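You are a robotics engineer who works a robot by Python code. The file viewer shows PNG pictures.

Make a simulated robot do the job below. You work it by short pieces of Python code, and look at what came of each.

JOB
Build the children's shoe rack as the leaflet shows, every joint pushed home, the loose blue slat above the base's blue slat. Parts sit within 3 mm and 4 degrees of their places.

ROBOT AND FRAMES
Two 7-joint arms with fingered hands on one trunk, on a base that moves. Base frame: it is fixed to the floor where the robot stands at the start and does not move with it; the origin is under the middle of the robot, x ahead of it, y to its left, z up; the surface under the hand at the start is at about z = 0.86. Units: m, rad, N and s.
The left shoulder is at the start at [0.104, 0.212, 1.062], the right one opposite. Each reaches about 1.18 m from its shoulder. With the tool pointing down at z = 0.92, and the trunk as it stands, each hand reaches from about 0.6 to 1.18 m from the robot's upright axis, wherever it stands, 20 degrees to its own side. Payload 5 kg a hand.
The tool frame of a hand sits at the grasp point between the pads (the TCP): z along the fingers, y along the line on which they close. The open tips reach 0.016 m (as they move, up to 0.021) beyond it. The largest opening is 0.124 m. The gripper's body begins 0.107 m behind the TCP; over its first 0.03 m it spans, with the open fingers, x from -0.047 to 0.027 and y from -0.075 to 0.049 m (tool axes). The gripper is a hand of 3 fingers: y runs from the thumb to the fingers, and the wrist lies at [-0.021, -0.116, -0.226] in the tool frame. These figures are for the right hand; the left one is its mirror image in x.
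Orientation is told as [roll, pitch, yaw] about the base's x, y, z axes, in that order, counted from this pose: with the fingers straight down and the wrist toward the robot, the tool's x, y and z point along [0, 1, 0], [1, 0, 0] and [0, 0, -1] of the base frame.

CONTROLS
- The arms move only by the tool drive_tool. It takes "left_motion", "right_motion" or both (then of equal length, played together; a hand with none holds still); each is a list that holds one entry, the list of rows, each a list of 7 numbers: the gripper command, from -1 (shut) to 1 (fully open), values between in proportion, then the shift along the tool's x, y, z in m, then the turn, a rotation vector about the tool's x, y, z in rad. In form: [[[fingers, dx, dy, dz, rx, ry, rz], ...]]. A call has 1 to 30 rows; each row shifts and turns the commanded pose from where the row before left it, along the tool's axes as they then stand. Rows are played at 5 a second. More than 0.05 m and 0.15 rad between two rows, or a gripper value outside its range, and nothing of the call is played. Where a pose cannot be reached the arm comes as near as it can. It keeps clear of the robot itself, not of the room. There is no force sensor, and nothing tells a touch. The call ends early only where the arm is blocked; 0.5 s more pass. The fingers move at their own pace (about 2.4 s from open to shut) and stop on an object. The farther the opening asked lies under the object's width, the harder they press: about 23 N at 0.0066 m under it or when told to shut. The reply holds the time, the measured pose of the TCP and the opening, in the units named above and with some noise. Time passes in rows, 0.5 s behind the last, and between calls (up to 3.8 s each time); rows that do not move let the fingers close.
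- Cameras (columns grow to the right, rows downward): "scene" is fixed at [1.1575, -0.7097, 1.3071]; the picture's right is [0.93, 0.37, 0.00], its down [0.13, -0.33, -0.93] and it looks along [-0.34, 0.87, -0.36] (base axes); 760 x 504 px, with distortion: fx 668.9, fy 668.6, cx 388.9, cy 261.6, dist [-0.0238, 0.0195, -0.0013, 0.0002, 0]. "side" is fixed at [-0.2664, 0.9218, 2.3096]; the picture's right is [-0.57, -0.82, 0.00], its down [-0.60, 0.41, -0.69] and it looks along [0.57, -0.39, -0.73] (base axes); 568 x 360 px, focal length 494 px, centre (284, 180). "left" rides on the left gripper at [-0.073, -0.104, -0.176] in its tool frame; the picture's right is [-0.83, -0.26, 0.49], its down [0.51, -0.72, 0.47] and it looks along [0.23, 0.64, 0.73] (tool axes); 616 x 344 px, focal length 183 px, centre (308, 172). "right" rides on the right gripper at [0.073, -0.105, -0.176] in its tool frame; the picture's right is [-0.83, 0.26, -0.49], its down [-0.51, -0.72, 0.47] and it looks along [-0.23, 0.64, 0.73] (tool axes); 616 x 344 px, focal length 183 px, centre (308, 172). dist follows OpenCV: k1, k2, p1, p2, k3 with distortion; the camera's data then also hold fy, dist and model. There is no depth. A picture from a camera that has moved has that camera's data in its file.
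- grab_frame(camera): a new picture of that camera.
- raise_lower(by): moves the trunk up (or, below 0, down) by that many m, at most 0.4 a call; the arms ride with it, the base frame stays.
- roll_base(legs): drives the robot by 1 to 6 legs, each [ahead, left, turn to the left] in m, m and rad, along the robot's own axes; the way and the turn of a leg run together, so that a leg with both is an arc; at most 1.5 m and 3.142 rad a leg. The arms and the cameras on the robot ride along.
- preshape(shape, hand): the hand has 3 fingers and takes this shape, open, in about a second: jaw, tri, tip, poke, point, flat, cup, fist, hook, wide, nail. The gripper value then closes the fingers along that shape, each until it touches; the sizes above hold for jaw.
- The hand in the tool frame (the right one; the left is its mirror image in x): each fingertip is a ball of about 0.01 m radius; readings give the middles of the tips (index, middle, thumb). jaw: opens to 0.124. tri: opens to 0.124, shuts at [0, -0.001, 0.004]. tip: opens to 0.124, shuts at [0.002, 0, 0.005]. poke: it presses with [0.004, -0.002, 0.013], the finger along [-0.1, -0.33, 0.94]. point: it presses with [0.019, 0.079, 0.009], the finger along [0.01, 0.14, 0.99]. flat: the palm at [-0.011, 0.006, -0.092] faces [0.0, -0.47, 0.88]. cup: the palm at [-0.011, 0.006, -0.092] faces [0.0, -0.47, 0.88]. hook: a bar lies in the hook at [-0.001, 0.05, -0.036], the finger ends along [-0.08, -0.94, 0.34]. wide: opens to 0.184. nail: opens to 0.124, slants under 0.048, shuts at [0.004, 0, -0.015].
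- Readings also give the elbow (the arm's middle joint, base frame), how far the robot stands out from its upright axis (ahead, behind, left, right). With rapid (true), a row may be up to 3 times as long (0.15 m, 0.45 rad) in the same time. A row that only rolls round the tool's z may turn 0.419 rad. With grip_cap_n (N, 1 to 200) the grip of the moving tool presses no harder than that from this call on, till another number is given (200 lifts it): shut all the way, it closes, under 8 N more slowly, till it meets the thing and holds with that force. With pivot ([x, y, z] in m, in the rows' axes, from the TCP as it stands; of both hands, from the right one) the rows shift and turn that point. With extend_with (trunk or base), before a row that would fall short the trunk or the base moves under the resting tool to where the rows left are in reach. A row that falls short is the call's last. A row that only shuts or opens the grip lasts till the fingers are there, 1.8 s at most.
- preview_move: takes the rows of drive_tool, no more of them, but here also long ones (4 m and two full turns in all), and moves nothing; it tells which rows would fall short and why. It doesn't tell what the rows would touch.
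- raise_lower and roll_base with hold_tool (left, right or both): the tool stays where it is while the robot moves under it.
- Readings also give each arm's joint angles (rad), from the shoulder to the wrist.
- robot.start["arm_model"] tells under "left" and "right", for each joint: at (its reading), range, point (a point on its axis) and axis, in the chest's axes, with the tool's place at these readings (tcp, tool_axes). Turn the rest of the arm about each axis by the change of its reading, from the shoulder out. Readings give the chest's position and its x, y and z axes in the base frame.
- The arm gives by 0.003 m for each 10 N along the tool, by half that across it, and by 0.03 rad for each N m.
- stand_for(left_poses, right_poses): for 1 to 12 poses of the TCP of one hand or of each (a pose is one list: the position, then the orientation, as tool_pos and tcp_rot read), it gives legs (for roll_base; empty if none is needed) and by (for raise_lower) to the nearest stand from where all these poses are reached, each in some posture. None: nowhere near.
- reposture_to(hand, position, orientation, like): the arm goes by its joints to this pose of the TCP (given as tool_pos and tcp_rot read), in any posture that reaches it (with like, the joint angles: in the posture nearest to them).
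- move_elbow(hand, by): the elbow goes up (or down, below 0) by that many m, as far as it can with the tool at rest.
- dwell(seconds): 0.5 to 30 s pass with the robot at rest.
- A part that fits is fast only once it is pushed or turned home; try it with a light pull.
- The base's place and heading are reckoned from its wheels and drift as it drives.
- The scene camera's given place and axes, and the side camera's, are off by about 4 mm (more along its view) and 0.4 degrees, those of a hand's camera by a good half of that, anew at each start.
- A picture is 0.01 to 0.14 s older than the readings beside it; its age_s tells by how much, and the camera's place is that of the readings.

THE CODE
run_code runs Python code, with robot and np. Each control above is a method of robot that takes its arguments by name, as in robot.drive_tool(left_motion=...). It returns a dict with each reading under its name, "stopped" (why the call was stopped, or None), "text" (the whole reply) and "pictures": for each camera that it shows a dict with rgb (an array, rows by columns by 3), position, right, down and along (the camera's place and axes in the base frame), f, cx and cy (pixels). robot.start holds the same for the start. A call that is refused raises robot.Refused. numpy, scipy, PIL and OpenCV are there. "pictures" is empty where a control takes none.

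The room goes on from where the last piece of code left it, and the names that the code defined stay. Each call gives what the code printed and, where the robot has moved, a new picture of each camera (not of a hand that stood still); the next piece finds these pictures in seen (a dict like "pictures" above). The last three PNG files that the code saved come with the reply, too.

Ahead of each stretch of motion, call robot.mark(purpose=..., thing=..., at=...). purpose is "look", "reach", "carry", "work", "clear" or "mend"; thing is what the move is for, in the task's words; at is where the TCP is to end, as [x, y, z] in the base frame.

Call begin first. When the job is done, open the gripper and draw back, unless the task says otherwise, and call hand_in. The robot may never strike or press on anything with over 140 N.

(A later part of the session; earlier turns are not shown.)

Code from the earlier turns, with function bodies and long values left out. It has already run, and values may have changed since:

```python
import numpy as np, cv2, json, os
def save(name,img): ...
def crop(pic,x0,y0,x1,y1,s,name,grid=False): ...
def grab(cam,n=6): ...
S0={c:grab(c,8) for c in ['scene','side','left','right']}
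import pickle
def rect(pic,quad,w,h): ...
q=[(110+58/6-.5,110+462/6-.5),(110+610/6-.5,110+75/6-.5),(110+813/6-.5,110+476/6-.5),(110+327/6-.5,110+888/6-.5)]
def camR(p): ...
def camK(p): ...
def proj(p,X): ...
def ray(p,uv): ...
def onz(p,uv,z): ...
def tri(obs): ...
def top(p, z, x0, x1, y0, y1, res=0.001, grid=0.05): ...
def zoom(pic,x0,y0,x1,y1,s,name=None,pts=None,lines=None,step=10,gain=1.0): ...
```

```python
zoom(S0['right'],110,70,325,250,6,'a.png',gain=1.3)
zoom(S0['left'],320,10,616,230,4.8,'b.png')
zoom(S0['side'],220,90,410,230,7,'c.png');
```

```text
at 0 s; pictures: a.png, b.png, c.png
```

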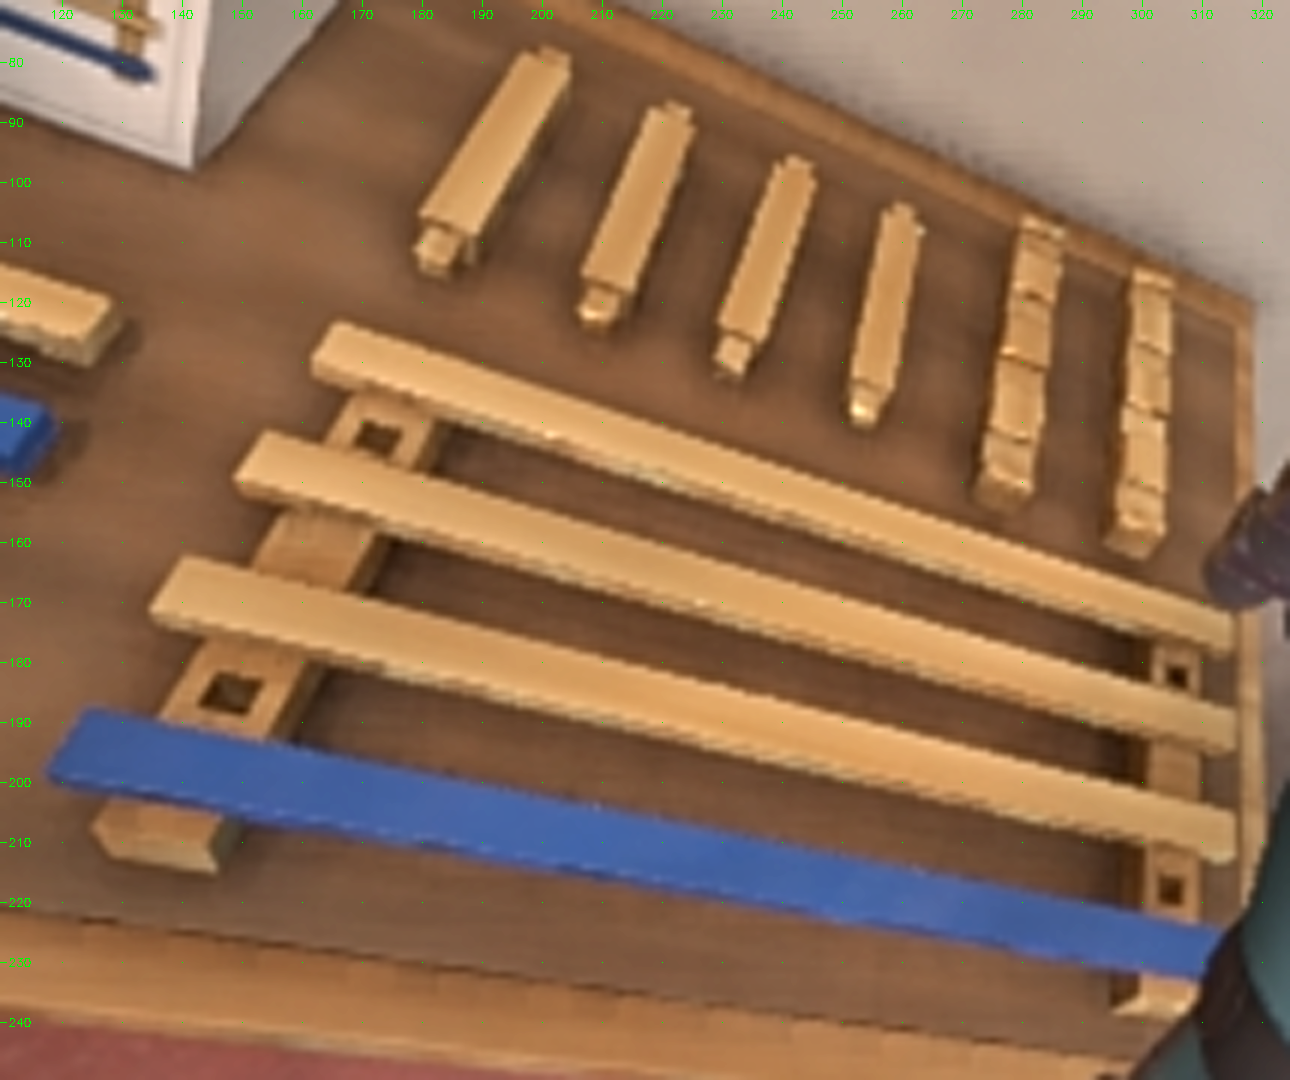

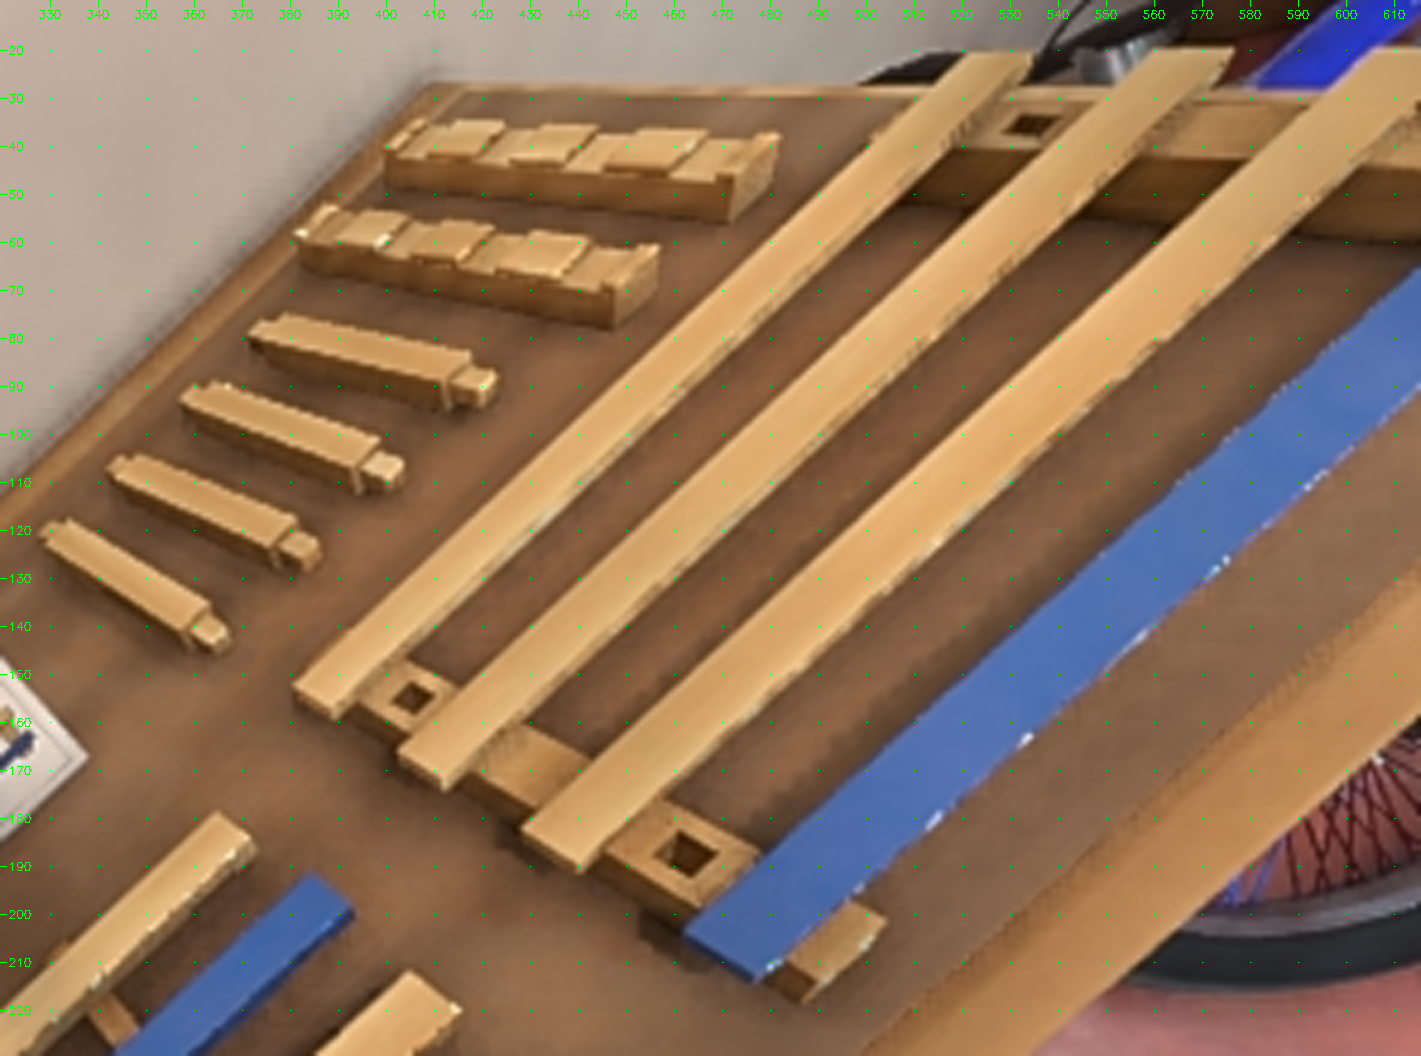

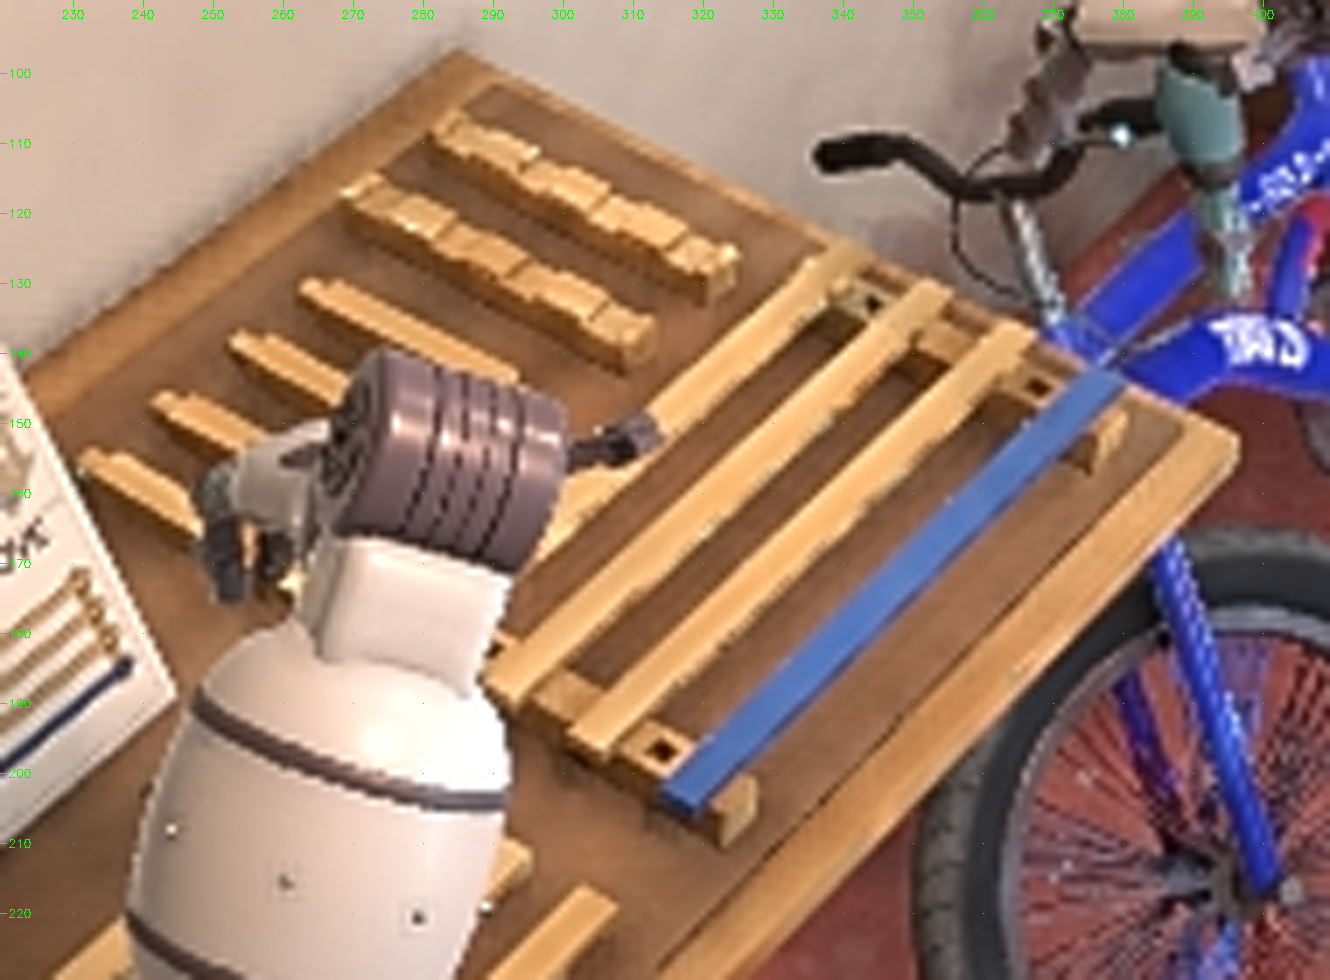

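```python
np.set_printoptions(precision=4,suppress=True,linewidth=160)
def Z(x0,y0,s): return lambda a,b:(x0+(a+.5)/s-.5,y0+(b+.5)/s-.5)
sa=Z(155,420,5.5); sb=Z(260,250,8); sc=Z(430,285,5); ra=Z(110,70,6); la=Z(320,10,4.8); da=Z(220,90,7)
OBS={
'RN':dict(scene=sa(355,136),right=ra(1170,888),side=da(1038,386)),
'RF':dict(scene=sa(1027,174),right=ra(1177,675),left=la(1030,124),side=da(873,302)),
'LN':dict(scene=sb(316,337),right=ra(231,693),left=la(685,853),side=da(662,748)),
'LF':dict(scene=sb(958,361),right=ra(379,437),left=la(414,696)),
'blueLN':dict(scene=sb(129,214),right=ra(47,771),left=la(757,981),side=da(692,809)),
'blueLF':dict(scene=sb(246,216),right=ra(85,707),left=la(686,931),side=da(660,790)),
's2LN':dict(scene=sb(443,223),right=ra(149,606),left=la(582,870),side=da(605,750)),
's2LF':dict(scene=sb(562,226),right=ra(184,557),left=la(523,829),side=da(570,733)),
's3LN':dict(scene=sb(753,234),right=ra(234,477),left=la(445,787)),
's3LF':dict(scene=sb(874,238),right=ra(263,430),left=la(399,752)),
's4LN':dict(scene=sb(1070,246),right=ra(311,361),left=la(334,715)),
's4LF':dict(scene=sb(1194,250),right=ra(334,321),left=la(294,684)),
's4RF':dict(scene=sa(1256,237),left=la(966,53),side=da(848,238)),
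's4RN':dict(scene=sa(1110,232),left=la(1032,53),right=ra(1238,648),side=da(877,253)),
's3RF':dict(scene=sa(888,219),left=la(1156,48),right=ra(1237,710),side=da(925,278)),
's3RN':dict(scene=sa(751,214),left=la(1235,47),right=ra(1237,747),side=da(953,293)),
's2RF':dict(scene=sa(540,198),left=la(1378,45),right=ra(1238,812),side=da(1005,320)),
's2RN':dict(scene=sa(406,193),right=ra(1238,857),side=da(1036,335)),
'p1NL':dict(scene=sc(194,45),right=ra(419,212),left=la(189,619)),
'p1NR':dict(scene=sc(193,80),right=ra(472,231),left=la(209,601)),
'p2NL':dict(scene=sc(200,143),right=ra(582,272),left=la(275,531)),
'p2NR':dict(scene=sc(201,180),right=ra(629,291),left=la(295,514)),
'p3NL':dict(scene=sc(206,248),right=ra(719,326),left=la(358,458)),
'p3NR':dict(scene=sc(206,289),right=ra(759,343),left=la(379,439)),
'p4NL':dict(scene=sc(213,376),right=ra(852,376),left=la(449,369)),
'p4NR':dict(scene=sc(214,421),right=ra(890,389),left=la(471,351)),
'r1NLb':dict(left=la(612,329),right=ra(976,497),side=da(623,376)),
'r1NRb':dict(scene=sc(46,703),right=ra(1017,512)),
'r2NLb':dict(left=la(728,222),right=ra(1106,549),side=da(708,308)),
'r2NRb':dict(scene=sc(38,954),right=ra(1145,562)),
'leaf':dict(right=ra(191,169),left=la(88,756),side=da(176,694),scene=(462.3,282.5)),
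}
for k,o in OBS.items():
    X,res=tri([(S0[c],uv) for c,uv in o.items()])
    print(k,X,dict(zip(o.keys(),[tuple(r) for r in res])).__repr__().replace('np.float64',''))
```

```text
RN [ 0.8013 -0.2516  0.8989] {'scene': ((6.0), (-0.4)), 'right': ((-1.1), (0.2)), 'side': ((1.6), (-0.4))}
RF [ 0.9186 -0.2168  0.8984] {'scene': ((5.1), (-0.1)), 'right': ((-1.2), (-0.0)), 'left': ((1.4), (-0.5)), 'side': ((1.1), (-0.4))}
LN [0.6946 0.1124 0.9004] {'scene': ((4.6), (0.0)), 'right': ((-1.2), (-0.2)), 'left': ((0.3), (1.1)), 'side': ((1.8), (-0.2))}
LF [0.8098 0.1435 0.9024] {'scene': ((2.2), (-0.6)), 'right': ((-0.6), (0.4)), 'left': ((1.3), (-0.0))}
blueLN [0.6449 0.1295 0.9105] {'scene': ((4.8), (0.8)), 'right': ((-2.3), (0.3)), 'left': ((-0.2), (1.2)), 'side': ((2.0), (-0.5))}
blueLF [0.6667 0.1358 0.9111] {'scene': ((4.4), (0.7)), 'right': ((-1.8), (0.3)), 'left': ((-0.2), (1.9)), 'side': ((1.7), (-0.8))}
s2LN [0.7034 0.1463 0.9122] {'scene': ((3.9), (0.1)), 'right': ((-1.8), (0.6)), 'left': ((-0.4), (0.2)), 'side': ((1.5), (-0.2))}
s2LF [0.7258 0.1529 0.9116] {'scene': ((3.8), (0.6)), 'right': ((-1.7), (-0.2)), 'left': ((-0.0), (1.3)), 'side': ((1.6), (-0.6))}
s3LN [0.7592 0.1613 0.9129] {'scene': ((1.8), (-0.1)), 'right': ((-1.3), (0.7)), 'left': ((1.0), (-0.7))}
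s3LF [0.7822 0.1672 0.9139] {'scene': ((1.8), (-0.5)), 'right': ((-0.7), (0.5)), 'left': ((1.1), (-0.1))}
s4LN [0.818  0.1781 0.913 ] {'scene': ((1.6), (-0.2)), 'right': ((-1.3), (0.6)), 'left': ((0.7), (-0.8))}
s4LF [0.8413 0.1844 0.9141] {'scene': ((1.7), (-0.7)), 'right': ((-0.5), (0.2)), 'left': ((1.0), (0.1))}
s4RF [ 0.9662 -0.2299  0.9089] {'scene': ((3.4), (-1.2)), 'left': ((1.1), (0.5)), 'side': ((0.3), (-0.1))}
s4RN [ 0.9457 -0.2402  0.9098] {'scene': ((5.6), (0.2)), 'left': ((2.1), (-1.3)), 'right': ((-1.9), (0.4)), 'side': ((0.9), (-0.7))}
s3RF [ 0.9089 -0.2509  0.9099] {'scene': ((5.4), (0.2)), 'left': ((1.2), (-0.6)), 'right': ((-1.7), (0.0)), 'side': ((1.4), (-0.7))}
s3RN [ 0.8873 -0.2573  0.9097] {'scene': ((6.7), (-0.2)), 'left': ((1.0), (-0.5)), 'right': ((-1.8), (0.0)), 'side': ((1.8), (-0.7))}
s2RF [ 0.8515 -0.2678  0.9098] {'scene': ((6.3), (0.4)), 'left': ((1.5), (-0.4)), 'right': ((-1.9), (-0.0)), 'side': ((1.7), (-0.9))}
s2RN [ 0.8289 -0.2748  0.9099] {'scene': ((6.0), (0.0)), 'right': ((-1.8), (-0.2)), 'side': ((2.1), (-0.8))}
p1NL [0.928  0.2075 0.8982] {'scene': ((0.5), (-1.3)), 'right': ((0.9), (0.6)), 'left': ((-0.1), (0.7))}
p1NR [0.9348 0.19   0.8951] {'scene': ((2.0), (-1.4)), 'right': ((-0.3), (0.6)), 'left': ((0.7), (0.1))}
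p2NL [0.9488 0.141  0.8985] {'scene': ((1.2), (-1.7)), 'right': ((0.7), (0.2)), 'left': ((0.4), (1.0))}
p2NR [0.9554 0.1233 0.8952] {'scene': ((2.3), (-1.2)), 'right': ((-0.3), (0.0)), 'left': ((1.2), (0.4))}
p3NL [0.9669 0.0798 0.8961] {'scene': ((1.2), (-0.9)), 'right': ((0.1), (0.0)), 'left': ((0.6), (0.4))}
p3NR [0.973  0.0617 0.8935] {'scene': ((2.1), (-0.7)), 'right': ((-0.5), (-0.1)), 'left': ((1.3), (0.1))}
p4NL [0.9869 0.0126 0.8963] {'scene': ((1.5), (-1.0)), 'right': ((0.2), (-0.1)), 'left': ((0.8), (0.6))}
p4NR [ 0.9932 -0.0058  0.8943] {'scene': ((2.4), (-0.8)), 'right': ((-0.5), (0.1)), 'left': ((1.3), (-0.2))}
r1NLb [ 0.9913 -0.0781  0.8544] {'left': ((-1.6), (0.5)), 'right': ((-0.3), (0.4)), 'side': ((0.6), (-0.5))}
r1NRb [ 0.981  -0.1037  0.8736] {'scene': ((2.0), (-1.5)), 'right': ((0.0), (0.8))}
r2NLb [ 1.0144 -0.1626  0.8522] {'left': ((-1.2), (1.0)), 'right': ((-0.2), (-0.0)), 'side': ((0.6), (-0.5))}
r2NRb [ 1.0039 -0.1858  0.8718] {'scene': ((0.9), (-0.6)), 'right': ((0.0), (0.3))}
leaf [0.8994 0.298  0.8742] {'right': ((-1.5), (-0.4)), 'left': ((-0.6), (0.6)), 'side': ((1.8), (-0.1)), 'scene': ((3.6), (0.3))}
at 0 s; pictures: none, as the robot has not moved
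```

```python
from scipy.optimize import least_squares
from scipy.spatial.transform import Rotation as Rot
def rv(v): return Rot.from_rotvec(v).as_matrix()
def adj(p,d):
    # d: shift (camera axes), rotation (camera axes)
    q=dict(p); R=camR(p).T
    q['position']=np.array(p['position'])+R@d[:3]
    R2=R@rv(d[3:6]); q['right'],q['down'],q['along']=R2.T
    return q
cams=['scene','side','left','right']
sig={'scene':[.004,.004,.006,.007,.007,.007],'side':[.004,.004,.006,.007,.007,.007],'left':[.0022]*3+[.005]*3,'right':[.0022]*3+[.005]*3}
OB={k:v for k,v in OBS.items() if not k.startswith('r')}
keys=list(OB)
X0=np.array([tri([(S0[c],uv) for c,uv in OB[k].items()])[0] for k in keys])
def res(x):
    D={c:x[6*i:6*i+6] for i,c in enumerate(cams)}; C={c:adj(S0[c],D[c]) for c in cams}
    X=x[24:].reshape(-1,3); r=[]
    for k,Xk in zip(keys,X):
        for c,uv in OB[k].items(): r+=list((proj(C[c],Xk)-uv)/0.5)
    for c in cams: r+=list(D[c]/sig[c])
    for grp in [['RN','RF','LN','LF'],[k for k in keys if k[0] in 'sb'],[k for k in keys if k[0]=='p']]:
        z=np.array([X[keys.index(k),2] for k in grp]); r+=list((z-z.mean())/0.0003)
    return np.array(r)
s=least_squares(res,np.r_[np.zeros(24),X0.ravel()],loss='soft_l1')
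print(s.cost, len(s.fun))
D0={c:s.x[6*i:6*i+6] for i,c in enumerate(cams)}
for c in cams: print(c,D0[c])
PX=dict(zip(keys,s.x[24:].reshape(-1,3)))
d=(PX['LN']+PX['LF']-PX['RN']-PX['RF']); phi=np.arctan2(-d[0],d[1]); print(np.degrees(phi))
O=(PX['LN']+PX['LF']+PX['RN']+PX['RF'])/4
Rz=lambda a:rv([0,0,a])
print(O)
for k in keys: print(k,PX[k],(Rz(phi).T@(PX[k]-O))*1000)
C0={c:adj(S0[c],D0[c]) for c in cams}
def loc(X): return (np.asarray(X)-O)@Rz(phi)*1000
for z in [0.864,0.868,0.872]:
    print(z,loc(onz(C0['scene'],[sa(60,305),sa(1326,385),sb(131,503),sb(1240,550),sc(46,703),sc(1100,756),sc(38,954),sc(1223,1016),sc(215,503),sc(788,522)],z)).round(1).tolist())
print(loc(onz(C0['scene'],[sa(38,170),sa(1337,250),sa(1335,140),sa(303,159),sa(386,162),sa(406,113),sa(328,109),sa(980,199),sa(1066,202),sa(1073,150),sa(990,147)],O[2])))
```

```text
47.25265270428258 234
scene [ 0.0005  0.001   0.0025 -0.0006  0.0047 -0.0035]
side [ 0.0008 -0.0004 -0.0001  0.0019  0.0041 -0.0052]
left [-0.0027 -0.0006 -0.001   0.0002  0.0082 -0.0023]
right [-0.0001  0.0017  0.0013  0.0015  0.0009  0.0011]
16.435395289055798
[ 0.8078 -0.0562  0.9003]
RN [ 0.803  -0.2555  0.9002] [ -60.909  -189.8477   -0.0236]
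RF [ 0.9197 -0.2205  0.9002] [  60.909  -189.3172   -0.0278]
LN [0.6957 0.1087 0.9003] [-60.8274 189.87     0.0097]
LF [0.8125 0.1426 0.9003] [ 60.8274 189.2949   0.0417]
blueLN [0.6463 0.1253 0.9117] [-103.5632  219.7307   11.4725]
blueLF [0.6682 0.1317 0.9119] [-80.6796 219.7064  11.5831]
s2LN [0.7048 0.1425 0.9119] [-42.4857 219.6847  11.5936]
s2LF [0.7274 0.1491 0.9119] [-18.9955 219.6469  11.6039]
s3LN [0.7623 0.1599 0.9118] [ 17.54   220.1272  11.5296]
s3LF [0.785  0.1666 0.9118] [ 41.1858 220.0906  11.5758]
s4LN [0.8214 0.1767 0.9118] [ 78.947  219.4983  11.5611]
s4LF [0.8443 0.1838 0.9119] [102.9806 219.8307  11.605 ]
s4RF [ 0.9693 -0.2355  0.9118] [ 104.2317 -217.7237   11.4994]
s4RN [ 0.9462 -0.2432  0.9117] [  79.8881 -218.5652   11.4741]
s3RF [ 0.91   -0.2548  0.9119] [  41.8392 -219.3978   11.6589]
s3RN [ 0.8879 -0.2618  0.9119] [  18.7367 -219.8749   11.5813]
s2RF [ 0.8525 -0.2719  0.912 ] [ -18.1177 -219.5789   11.7166]
s2RN [ 0.8305 -0.2788  0.9118] [ -41.1426 -219.9482   11.5734]
p1NL [0.932  0.209  0.8945] [194.2477 219.1962  -5.7857]
p1NR [0.9374 0.1887 0.8943] [193.6798 198.2195  -5.9429]
p2NL [0.9519 0.1416 0.8945] [194.2244 148.9118  -5.7593]
p2NR [0.9579 0.1213 0.8943] [194.2673 127.7741  -5.9289]
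p3NL [0.9702 0.0784 0.8945] [193.9165  83.0747  -5.7806]
p3NR [0.9755 0.0596 0.8942] [193.6435  63.647   -6.0335]
p4NL [0.9898 0.0112 0.8945] [193.6636  13.1223  -5.7469]
p4NR [ 0.9955 -0.0081  0.8943] [193.6616  -6.9919  -5.9305]
leaf [0.9002 0.2934 0.8751] [187.5967 309.1838 -25.1931]
0.864 [[-117.3, -196.7, -36.3], [114.8, -196.5, -36.3], [-98.9, 189.0, -36.3], [114.2, 188.8, -36.3], [155.0, -84.6, -36.3], [387.3, -84.3, -36.3], [154.8, -171.6, -36.3], [387.9, -170.1, -36.3], [195.7, 4.7, -36.3], [336.8, 8.4, -36.3]]
0.868 [[-114.9, -201.5, -32.3], [115.1, -201.3, -32.3], [-96.6, 180.7, -32.3], [114.5, 180.5, -32.3], [155.0, -90.4, -32.3], [385.2, -90.1, -32.3], [154.8, -176.6, -32.3], [385.7, -175.1, -32.3], [195.3, -1.9, -32.3], [335.1, 1.7, -32.3]]
0.872 [[-112.5, -206.3, -28.3], [115.4, -206.1, -28.3], [-94.4, 172.4, -28.3], [114.9, 172.2, -28.3], [155.0, -96.2, -28.3], [383.0, -95.9, -28.3], [154.7, -181.6, -28.3], [383.6, -180.1, -28.3], [194.9, -8.6, -28.3], [333.4, -4.9, -28.3]]
[[-113.5457 -205.0714    0.    ]
 [ 117.0165 -205.3172    0.    ]
 [ 114.4132 -174.5396    0.    ]
 [ -67.936  -197.4156    0.    ]
 [ -52.9845 -196.8256    0.    ]
 [ -53.856  -182.4501    0.    ]
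 [ -68.3097 -182.6543    0.    ]
 [  53.7334 -197.1509    0.    ]
 [  68.8431 -196.5767    0.    ]
 [  68.004  -181.7777    0.    ]
 [  53.1047 -182.2977    0.    ]]
at 0 s; pictures: none, as the robot has not moved
```

```python
lib=r'''
import numpy as np, cv2
from scipy.ndimage import map_coordinates, gaussian_filter1d
from scipy.optimize import least_squares
CS=np.array([[a,b,c] for a in(-1,1) for b in(-1,1) for c in(-1,1)],float)
EI=np.array([(i,j) for i in range(8) for j in range(i+1,8) if (CS[i]!=CS[j]).sum()==1])
class M:
    def __init__(s): s.boxes=[]; s.segs=[]; s.tags=[]
    def box(s,tag,R,t,lo,hi,edges=True,solid=True):
        lo=np.array(lo,float);hi=np.array(hi,float); c=t+R@((lo+hi)/2); h=(hi-lo)/2
        if solid: s.boxes.append((R,c,h))
        if edges:
            V=c+(CS*h)@R.T
            s.segs.append(V[EI]); s.tags+=[tag]*12
    def poly(s,tag,R,t,pts,closed=True):
        V=t+np.array(pts,float)@R.T
        S=np.stack([V,np.roll(V,-1,0)],1)
        if not closed: S=S[:-1]
        s.segs.append(S); s.tags+=[tag]*len(S)
    def done(s): s.S=np.concatenate(s.segs); return s
def visible(m,o,X,eps=0.0004):
    vis=np.ones(len(X),bool)
    D=o-X; L=np.linalg.norm(D,axis=1); D=D/L[:,None]
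    for R,c,h in m.boxes:
        x=(X-c)@R; d=D@R; d[np.abs(d)<1e-9]=1e-9; hh=h-0.00005
        t1=(-hh-x)/d; t2=(hh-x)/d
        a=np.minimum(t1,t2).max(1); b=np.maximum(t1,t2).min(1)
        vis&=~((b>np.maximum(a,0)+eps)&(a<L))
    return vis
def samples(m,p,step=3.0,tags=None,mask=None,minsep=0):
    uv=proj(p,m.S); ok=(uv>-5e3).all((1,2)); Lp=np.linalg.norm(uv[:,1]-uv[:,0],axis=1)
    I=[];T=[]
    for i in np.where(ok&(Lp>3.0))[0]:
        if tags is not None and not any(m.tags[i].startswith(t) for t in tags): continue
        n=int(min(40,max(1,(Lp[i]-2)/step))); e=min(0.35,1.5/Lp[i])
        I+=[i]*n; T+=list(e+(1-2*e)*(np.arange(n)+.5)/n)
    I=np.array(I,int);T=np.array(T)
    if len(I)==0: return I,T,np.zeros((0,2)),np.zeros((0,2))
    X=m.S[I,0]*(1-T[:,None])+m.S[I,1]*T[:,None]
    q=proj(p,X); dq=proj(p,X+(m.S[I,1]-m.S[I,0])*1e-3)-q; dq/=np.linalg.norm(dq,axis=1,keepdims=True)
    H,W=p['rgb'].shape[:2]
    k=visible(m,np.array(p['position']),X)&(q[:,0]>3)&(q[:,0]<W-4)&(q[:,1]>3)&(q[:,1]<H-4)
    if mask is not None:
        qi=np.clip(np.round(q).astype(int),0,[W-1,H-1]); k&=mask[qi[:,1],qi[:,0]]==0
    return I[k],T[k],q[k],np.c_[-dq[k,1],dq[k,0]]
def search(p,q,n,rng=2.5,thr=6):
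    im=p['rgb'].astype(np.float32)
    ds=np.arange(-rng-1.5,rng+1.51,0.25); tg=np.c_[n[:,1],-n[:,0]]
    pr=0
    for o in(-1,0,1):
        P=q[:,None]+n[:,None]*ds[None,:,None]+tg[:,None]*o
        pr=pr+np.stack([map_coordinates(im[...,c],[P[...,1],P[...,0]],order=1,mode='nearest') for c in range(3)],-1)/3
    g=np.linalg.norm(gaussian_filter1d(pr,2.0,axis=1,order=1,mode='nearest'),axis=2)*4
    pk=np.zeros_like(g,bool); pk[:,1:-1]=(g[:,1:-1]>=g[:,:-2])&(g[:,1:-1]>g[:,2:]); pk&=np.abs(ds)[None]<=rng
    sc=np.where(pk,g*np.exp(-0.5*(ds/rng*1.3)**2)[None],0); j=np.clip(sc.argmax(1),1,len(ds)-2); r=np.arange(len(q))
    a,b,c=g[r,j-1],g[r,j],g[r,j+1]; off=ds[j]+0.25*0.5*(a-c)/np.minimum(a-2*b+c,-1e-6)
    ok=(sc[r,j]>0)&(b>thr)
    return off,b,ok
def crowd(I,q,n,sep=1.6):
    # samples that have another near-parallel edge close by
    from scipy.spatial import cKDTree
    bad=np.zeros(len(q),bool)
    if len(q)<2: return bad
    pr=cKDTree(q).query_pairs(4.0,output_type='ndarray')
    if len(pr):
        a,b=pr.T; d=q[b]-q[a]; dn=np.abs((d*n[a]).sum(1)); dt=np.abs(d[:,0]*n[a,1]-d[:,1]*n[a,0])
        k=(I[a]!=I[b])&(np.abs((n[a]*n[b]).sum(1))>0.95)&(dn<sep)&(dn>0.15)&(dt<2.2)
        bad[a[k]]=True; bad[b[k]]=True
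    return bad
def fit(par,free,views,prior,rngs=(3,2,1.5,1.2),verbose=True,extra=None,sig=0.6):
    # views: dicts with cam(par)->pic, model(par)->M, tags, mask ; prior: name->(mean,sigma)
    par={k:np.array(v,float) for k,v in par.items()}
    sizes=[par[k].size for k in free]; off=np.cumsum([0]+sizes)
    def unpack(x):
        q=dict(par)
        for k,a,b in zip(free,off[:-1],off[1:]): q[k]=x[a:b].reshape(par[k].shape)
        return q
    x=np.concatenate([par[k].ravel() for k in free])
    def models(q):
        c={}
        for v in views:
            if id(v['model']) not in c: c[id(v['model'])]=v['model'](q)
        return c
    for rng in rngs:
        q=unpack(x); ms=models(q); obs=[]
        for v in views:
            p=v['cam'](q); m=ms[id(v['model'])]
            I,T,uv,n=samples(m,p,tags=v.get('tags'),mask=v.get('mask'))
            if len(I)==0: obs.append(None); continue
            o,b,ok=search(p,uv,n,rng); ok&=~crowd(I,uv,n)
            cnt=np.bincount(I[ok],minlength=len(m.S))[I]
            w=np.minimum(1,b/25)*np.minimum(1,np.sqrt(8/np.maximum(cnt,1)))*v.get('w',1)
            obs.append((I[ok],T[ok,None],(uv+n*o[:,None])[ok],n[ok],w[ok]))
        def res(x,split=False):
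            q=unpack(x); ms=models(q); r=[]
            for v,ob in zip(views,obs):
                if ob is None: r.append(np.zeros(0)); continue
                I,T,mm,n,w=ob; S=ms[id(v['model'])].S
                e=((proj(v['cam'](q),S[I,0]*(1-T)+S[I,1]*T)-mm)*n).sum(1)
                r.append(e)
            if split: return r
            pr=[((q[k]-prior[k][0])/prior[k][1]).ravel() for k in free if k in prior]
            if extra: pr.append(np.ravel(extra(q)))
            return np.concatenate(r),(np.concatenate(pr) if pr else np.zeros(0))
        W=np.concatenate([ob[4] for ob in obs if ob is not None])
        e0,p0=res(x); J=np.zeros((len(e0),len(x))); Jp=np.zeros((len(p0),len(x)))
        for i in range(len(x)):
            d=np.zeros(len(x)); d[i]=1e-5; e,p_=res(x+d); J[:,i]=(e-e0)/1e-5; Jp[:,i]=(p_-p0)/1e-5
        dx=np.zeros(len(x))
        for it in range(12):
            e=e0+J@dx; c=0.3*rng if it>0 else 1e3
            w=W**2/(1+(e/c)**2)/sig**2
            H=J.T@(J*w[:,None])+Jp.T@Jp+np.eye(len(x))*1e2
            dx=-np.linalg.solve(H,J.T@(w*e0)+Jp.T@p0)
        x=x+dx
    sd=np.sqrt(np.diag(np.linalg.inv(H)))
    if verbose: print('views',[(len(r),round(float(np.median(np.abs(r))),2) if len(r) else None) for r in res(x,True)])
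    return unpack(x),{k:sd[a:b] for k,a,b in zip(free,off[:-1],off[1:])}
def overlay(p,m,x0,y0,x1,y1,s,name=None,tags=None,gain=1.0,mask=None):
    x0=max(0,int(x0));y0=max(0,int(y0))
    im=zoom(p,x0,y0,x1,y1,s,gain=gain,step=10 if s>3.5 else 20)
    I=np.array([i for i in range(len(m.S)) if tags is None or any(m.tags[i].startswith(t) for t in tags)])
    uv=proj(p,m.S[I]); L=np.linalg.norm(uv[:,1]-uv[:,0],axis=1); X=[]
    for i,l in zip(I,L):
        t=np.linspace(0,1,int(min(400,max(2,l*s/4))))[:,None]; X.append(m.S[i,0]*(1-t)+m.S[i,1]*t)
    X=np.concatenate(X); X=X[visible(m,np.array(p['position']),X)]
    q=np.round((proj(p,X)-[x0,y0]+.5)*s-.5).astype(int)
    k=(q[:,0]>=0)&(q[:,1]>=0)&(q[:,0]<im.shape[1])&(q[:,1]<im.shape[0]); im[q[k,1],q[k,0]]=(0,255,255)
    if name: save(name,im)
    return im
'''
open('lib.py','w').write(lib); exec(lib)
def m_base(m,q):
    x,y,a=q['base']; R=Rz(a); t=np.array([x,y,q['zt']])
    Lr,wr,hr,Dr,dh,sh=q['bdim']; Ls,ws,ts,ps=q['bslat']
    for sv in(-1,1):
        m.box('base.rail',R,t,[-Lr/2,sv*Dr/2-wr/2,0],[Lr/2,sv*Dr/2+wr/2,hr])
        for su in(-1,1):
            m.poly('base.hole',R,t,[[su*dh+i*sh/2,sv*Dr/2+j*sh/2,hr] for i,j in[(-1,-1),(1,-1),(1,1),(-1,1)]])
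    for k in(-1.5,-.5,.5,1.5): m.box('base.slat',R,t,[k*ps-ws/2,-Ls/2,hr],[k*ps+ws/2,Ls/2,hr+ts])
def m_post(m,q,tag,R,t):
    # local z along the post, origin at its middle
    Lp,wp,lt,wt=q['pdim']
    m.box(tag,R,t,[-wp/2,-wp/2,-Lp/2],[wp/2,wp/2,Lp/2])
    m.box(tag+'.ta',R,t,[-wt/2,-wt/2,Lp/2],[wt/2,wt/2,Lp/2+lt]); m.box(tag+'.tb',R,t,[-wt/2,-wt/2,-Lp/2-lt],[wt/2,wt/2,-Lp/2])
def m_rail(m,q,tag,R,t):
    # origin at the middle of the underside, x along it
    L,w,h,hb,nw,ps=q['rdim']
    m.box(tag,R,t,[-L/2,-w/2,0],[L/2,w/2,h])
    e=[-L/2]+[k*ps+s_*nw/2 for k in(-1.5,-.5,.5,1.5) for s_ in(-1,1)]+[L/2]
    for a,b in zip(e[::2],e[1::2]): m.box(tag+'.blk',R,t,[a,-w/2,h],[b,w/2,h+hb])
def m_slat(m,q,tag,R,t):
    L,w,h=q['sdim']; m.box(tag,R,t,[-w/2,-L/2,-h/2],[w/2,L/2,h/2])
def lying_post(m,q,i):
    x,y,a=q['post%d'%i]; m_post(m,q,'post%d'%i,Rz(a)@rv([0,np.pi/2,0]),np.array([x,y,q['zt']+q['pdim'][1]/2]))
def lying_rail(m,q,i):
    x,y,a=q['rail%d'%i]; m_rail(m,q,'rail%d'%i,Rz(a),np.array([x,y,q['zt']]))
def lying_slat(m,q,i):
    x,y,a=q['slat%d'%i]; m_slat(m,q,'slat%d'%i,Rz(a),np.array([x,y,q['zt']+q['zs']+q['sdim'][2]/2]))
def model0(q):
    m=M(); m_base(m,q)
    for i in range(1,5): lying_post(m,q,i); lying_slat(m,q,i)
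    for i in(1,2): lying_rail(m,q,i)
    return m.done()
W=lambda u,v:list((O+Rz(phi)@[u,v,0])[:2])
par=dict(base=W(0,0)+[phi],zt=0.872,bdim=[.229,.030,.028,.380,.061,.015],bslat=[.44,.0235,.0115,.061],pdim=[.139,.0215,.018,.014],
 rdim=[.229,.030,.022,.005,.025,.061],sdim=[.44,.0235,.0125],zs=0.008)
for i,v in enumerate([.2087,.1383,.0734,.003]): par['post%d'%(i+1)]=W(.2635,v)+[phi]
for i,v in enumerate([-.081,-.166]): par['rail%d'%(i+1)]=W(.269,v)+[phi]
for c in cams: par['c_'+c]=D0[c].copy()
# loose slats: near ends
print(loc(onz(C0['scene'],[sb(204,151),sb(315,153),sb(478,162),sb(592,165),sb(759,174),sb(873,177),sb(1032,179),sb(1147,182)],0.893)))
print(loc(onz(C0['left'],[la(218,812),la(251,836),la(311,871),la(352,906),la(411,968),la(459,1010)],0.893)))
```

```text
[[-108.7929  299.1972   -7.2716]
 [ -85.4488  300.3678   -7.2716]
 [ -50.6161  298.6889   -7.2716]
 [ -26.7199  299.348    -7.2716]
 [   8.5221  297.7471   -7.2716]
 [  32.2243  298.3929   -7.2716]
 [  65.0874  300.4924   -7.2716]
 [  88.8903  301.1432   -7.2716]]
[[ 90.9145 289.1908  -7.2716]
 [ 69.1061 287.9848  -7.2716]
 [ 35.9416 282.8768  -7.2716]
 [ 11.6392 283.5498  -7.2716]
 [-23.4135 288.2148  -7.2716]
 [-46.7712 289.0147  -7.2716]]
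at 0 s; pictures: none, as the robot has not moved
```

```python
for i,(u,v) in enumerate([(-.095,.511),(-.036,.509),(.022,.507),(.079,.511)]): par['slat%d'%(i+1)]=W(u,v)+[phi]
par['zs']=0.011
def polymask(p,polys):
    m=np.zeros(p['rgb'].shape[:2],np.uint8)
    for P_ in polys: cv2.fillPoly(m,[np.int32(P_)],1)
    return m
MK={'scene':None,'side':polymask(S0['side'],[[(244,150),(270,135),(318,145),(300,165),(296,230),(270,290),(270,330),(220,330),(236,260),(234,200)]]),
'left':polymask(S0['left'],[[(0,140),(260,110),(312,160),(305,220),(345,280),(330,298),(280,270),(200,240),(0,344)]]),
'right':polymask(S0['right'],[[(306,160),(360,110),(616,150),(616,344),(275,300),(305,235),(320,190)]])}
par={k:np.array(v,float) for k,v in par.items()}
V0=[dict(cam=(lambda q,c=c:adj(S0[c],q['c_'+c])),model=model0,mask=MK[c],w=1.0 if c=='scene' else 0.7) for c in cams]
prior={'c_'+c:(np.zeros(6),np.array(sig[c])) for c in cams}
for k in ['bdim','bslat','pdim','rdim','sdim','zs']: prior[k]=(par[k].copy(),0.003)
import time; t0=time.time()
par1,sd=fit(par,list(par),V0,prior,rngs=(3,2.5,2,1.5,1.2,1.2))
print(time.time()-t0)
for k in par1: print(k,par1[k],sd[k])
m=model0(par1)
overlay(V0[0]['cam'](par1),m,150,190,690,500,2.8,'a.png')
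overlay(V0[2]['cam'](par1),m,230,10,616,344,3.6,'b.png')
overlay(V0[3]['cam'](par1),m,0,70,330,250,4.4,'c.png',gain=1.2);
```

```text
views [(1886, 0.21), (390, 0.13), (1142, 0.2), (807, 0.15)]
4.251340866088867
base [ 0.8091 -0.0552  0.286 ] [0.0017 0.0017 0.0024]
zt 0.8703229784933719 [0.0019]
bdim [0.2303 0.0303 0.0296 0.3796 0.061  0.0145] [0.0007 0.0004 0.0003 0.001  0.0003 0.0003]
bslat [0.4387 0.0236 0.0117 0.0612] [0.0012 0.0002 0.0002 0.0002]
pdim [0.1394 0.0234 0.018  0.0138] [0.0006 0.0002 0.0004 0.0002]
rdim [0.2299 0.0305 0.0235 0.0048 0.0255 0.0612] [0.0007 0.0002 0.0003 0.0002 0.0003 0.0002]
sdim [0.4388 0.0238 0.0157] [0.0014 0.0002 0.0004]
zs 0.011064338741410239 [0.0005]
post1 [1.0044 0.2203 0.2843] [0.002  0.0019 0.0056]
post2 [1.0237 0.1556 0.3198] [0.0021 0.0019 0.0055]
post3 [1.0426 0.0903 0.2858] [0.0021 0.0019 0.0049]
post4 [1.0619 0.0253 0.321 ] [0.0021 0.0019 0.0044]
rail1 [ 1.0907 -0.0553  0.2856] [0.0021 0.002  0.0034]
rail2 [ 1.1145 -0.137   0.2846] [0.0022 0.0021 0.0031]
c_scene [ 0.0018 -0.0004 -0.     -0.002   0.006  -0.0025] [0.0026 0.0019 0.003  0.0009 0.0021 0.0012]
c_side [ 0.0008 -0.0007 -0.0007  0.0019  0.0037 -0.0018] [0.0035 0.0033 0.0045 0.0017 0.0019 0.0026]
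c_left [-0.001   0.0005 -0.0016  0.0056  0.0019 -0.0011] [0.0016 0.0017 0.0015 0.002  0.002  0.0018]
c_right [-0.0002  0.0007  0.0019  0.0029  0.0012  0.001 ] [0.0017 0.0016 0.0015 0.0024 0.0027 0.0022]
slat1 [0.5748 0.4065 0.2853] [0.0018 0.0019 0.0028]
slat2 [0.6304 0.4228 0.2855] [0.0019 0.0019 0.0027]
slat3 [0.6887 0.4341 0.2851] [0.0019 0.002  0.0028]
slat4 [0.7407 0.455  0.2852] [0.002  0.002  0.0032]
at 0 s; pictures: a.png, b.png, c.png
```

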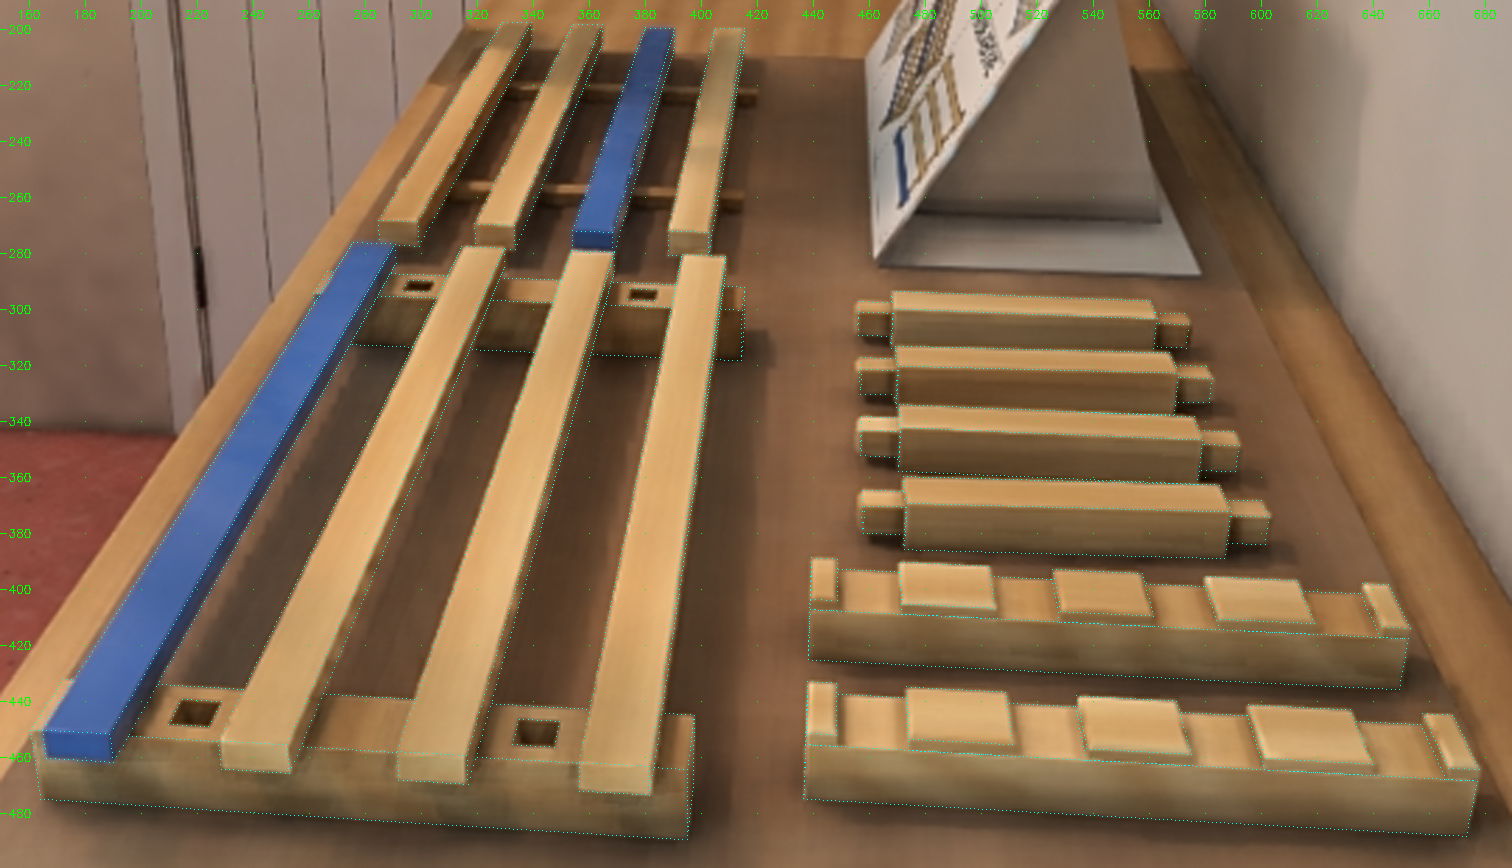

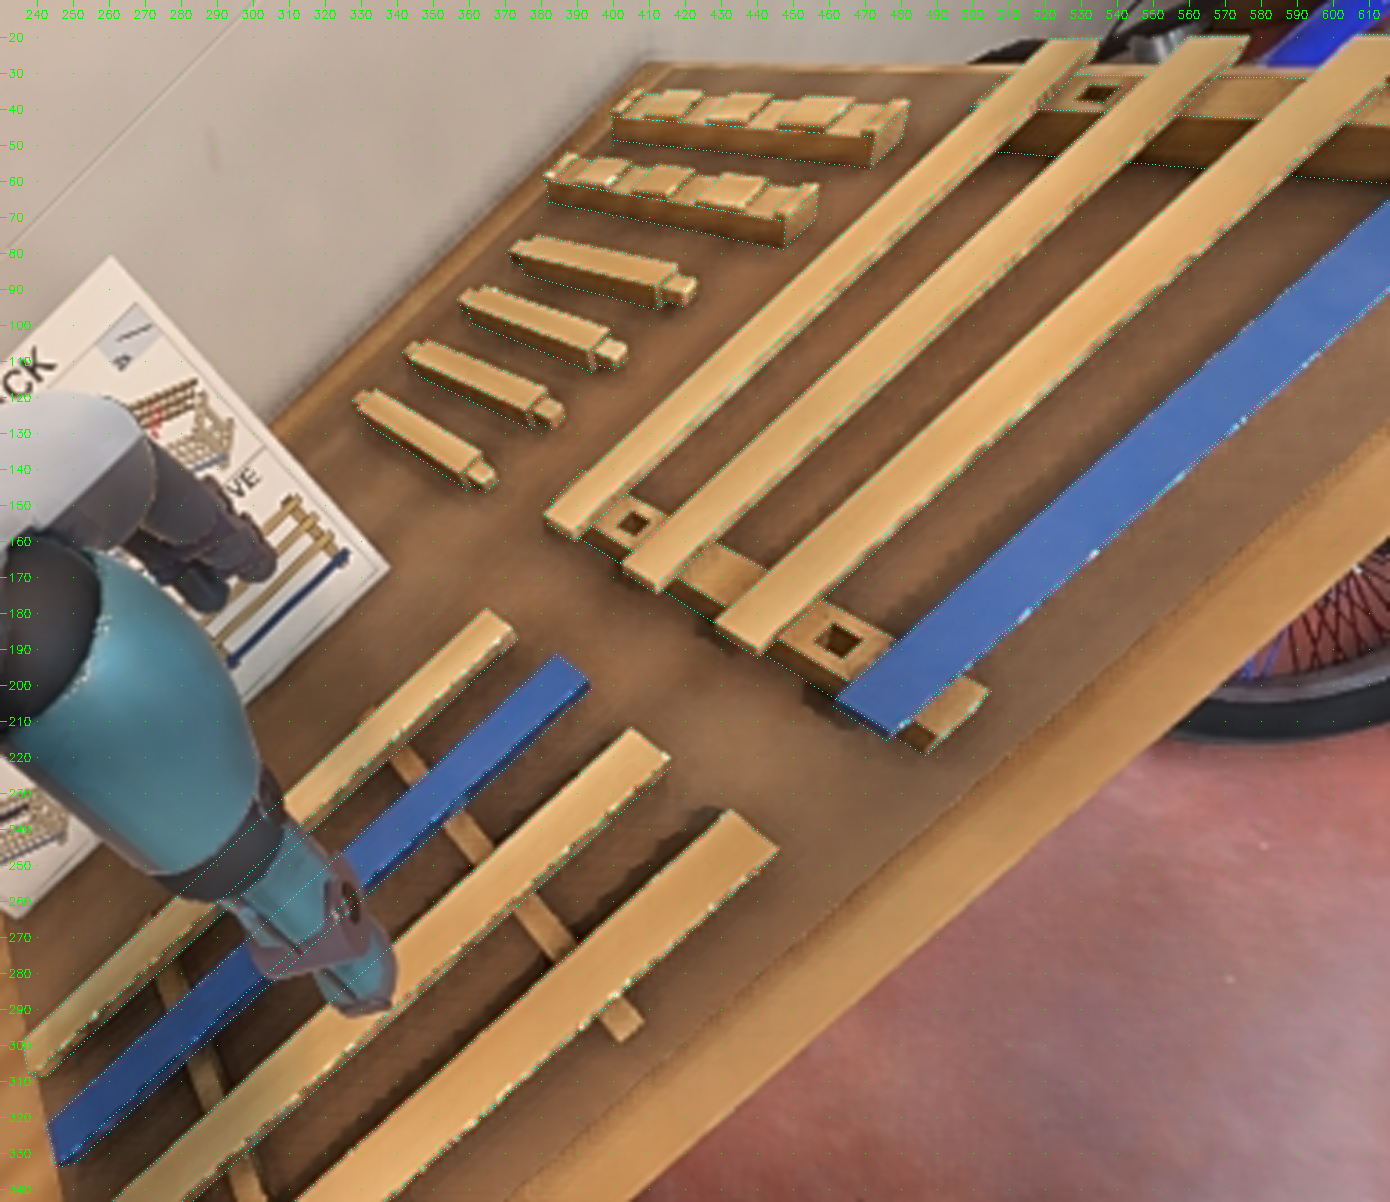

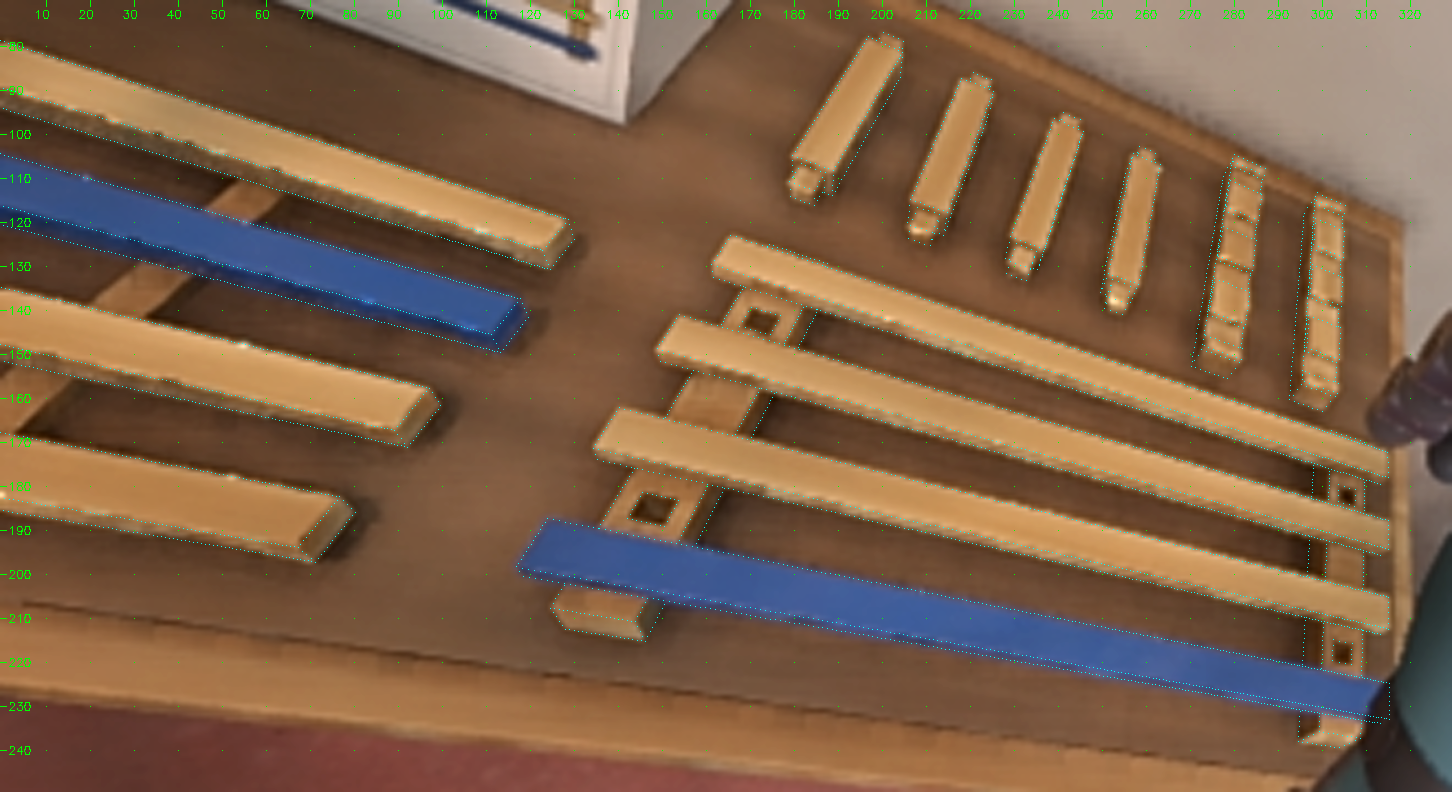

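```python
par=par1
CC={c:adj(S0[c],par['c_'+c]) for c in cams}
phi=float(par['base'][2]); O=np.array([par['base'][0],par['base'][1],par['zt']])
RT=Rz(phi); U_,V_,Z_=RT.T
def T2W(p): return O+RT@np.asarray(p,float)
def W2T(X): return (np.asarray(X)-O)@RT
print('robot in table frame',W2T([0,0,0]))
# leaflet corners
for nm,o in {'leaf TR':dict(side=(110+610/6,110+75/6),scene=(450+600/5,85+217/5),left=(190+225/3.2,70+35/3.2)),
 'leaf TL':dict(side=(110+58/6,110+462/6),scene=(450+428/5,85+45/5)),
 'leaf BL':dict(side=(110+327/6,110+888/6),scene=(450+45/5,85+625/5),left=(190+145/3.2,70+625/3.2)),
 'leaf BR':OBS['leaf'],
 'table FR':dict(side=da(460,48),left=la(432,83),right=ra(1256,298)),
 'bike hub':dict(side=da(1275,890),right=(293,281)),
 'grip end':dict(side=da(820,157),left=la(860,82)),
 }.items():
    X,r=tri([(CC[c],uv) for c,uv in o.items()]); print(nm,X,W2T(X),np.array(r).tolist())
print('table NR',W2T(onz(CC['side'],da(1240,440),0.866)),'NL',W2T(onz(CC['side'],(170,360),0.866)),'FL',W2T(onz(CC['side'],(48,274),0.866)))
print('floor under wheel',W2T(onz(CC['side'],(385,268),0.0)),onz(CC['side'],(385,268),0.0))
zoom(S0['side'],200,0,568,360,3.2,'a.png',step=20)
zoom(S0['scene'],0,0,380,504,2.4,'b.png',step=20)
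zoom(S0['right'],150,120,616,344,3,'c.png',step=20,gain=1.4);
```

```text
robot in table frame [-0.7607  0.2812 -0.8703]
leaf TR [1.0464 0.3361 1.1334] [0.338  0.3084 0.263 ] [[-0.6, -0.2], [-1.1, 0.4], [0.5, -0.4]]
leaf TL [0.9278 0.7376 1.1335] [0.3375 0.7271 0.2632] [[-0.1, -0.2], [-0.2, 0.2]]
leaf BL [0.7831 0.6962 0.8739] [0.187  0.7282 0.0036] [[-0.2, -0.3], [-0.8, 0.9], [-0.6, -0.1]]
leaf BR [0.9028 0.2946 0.8745] [0.1886 0.3091 0.0042] [[-0.0, -0.1], [-0.1, 0.0], [0.1, -0.0], [-0.1, 0.2]]
table FR [ 1.3196 -0.1877  0.8621] [ 0.4523 -0.2711 -0.0082] [[-0.2, -0.2], [-0.1, -0.8], [-0.4, 0.6]]
bike hub [ 0.7568 -0.5594  0.2581] [-0.1924 -0.4689 -0.6122] [[-0.4, 0.0], [0.2, 0.3]]
grip end [ 1.2107 -0.4389  0.7198] [ 0.277  -0.4814 -0.1505] [[0.9, 0.7], [-1.6, -0.6]]
table NR [-0.1668 -0.2615 -0.0043] NL [-0.0998  0.9618 -0.0043] FL [ 0.4486  1.0202 -0.0043]
floor under wheel [-0.2347 -0.3054 -0.8703] [ 0.6702 -0.4144  0.    ]
at 0 s; pictures: a.png, b.png, c.png
```

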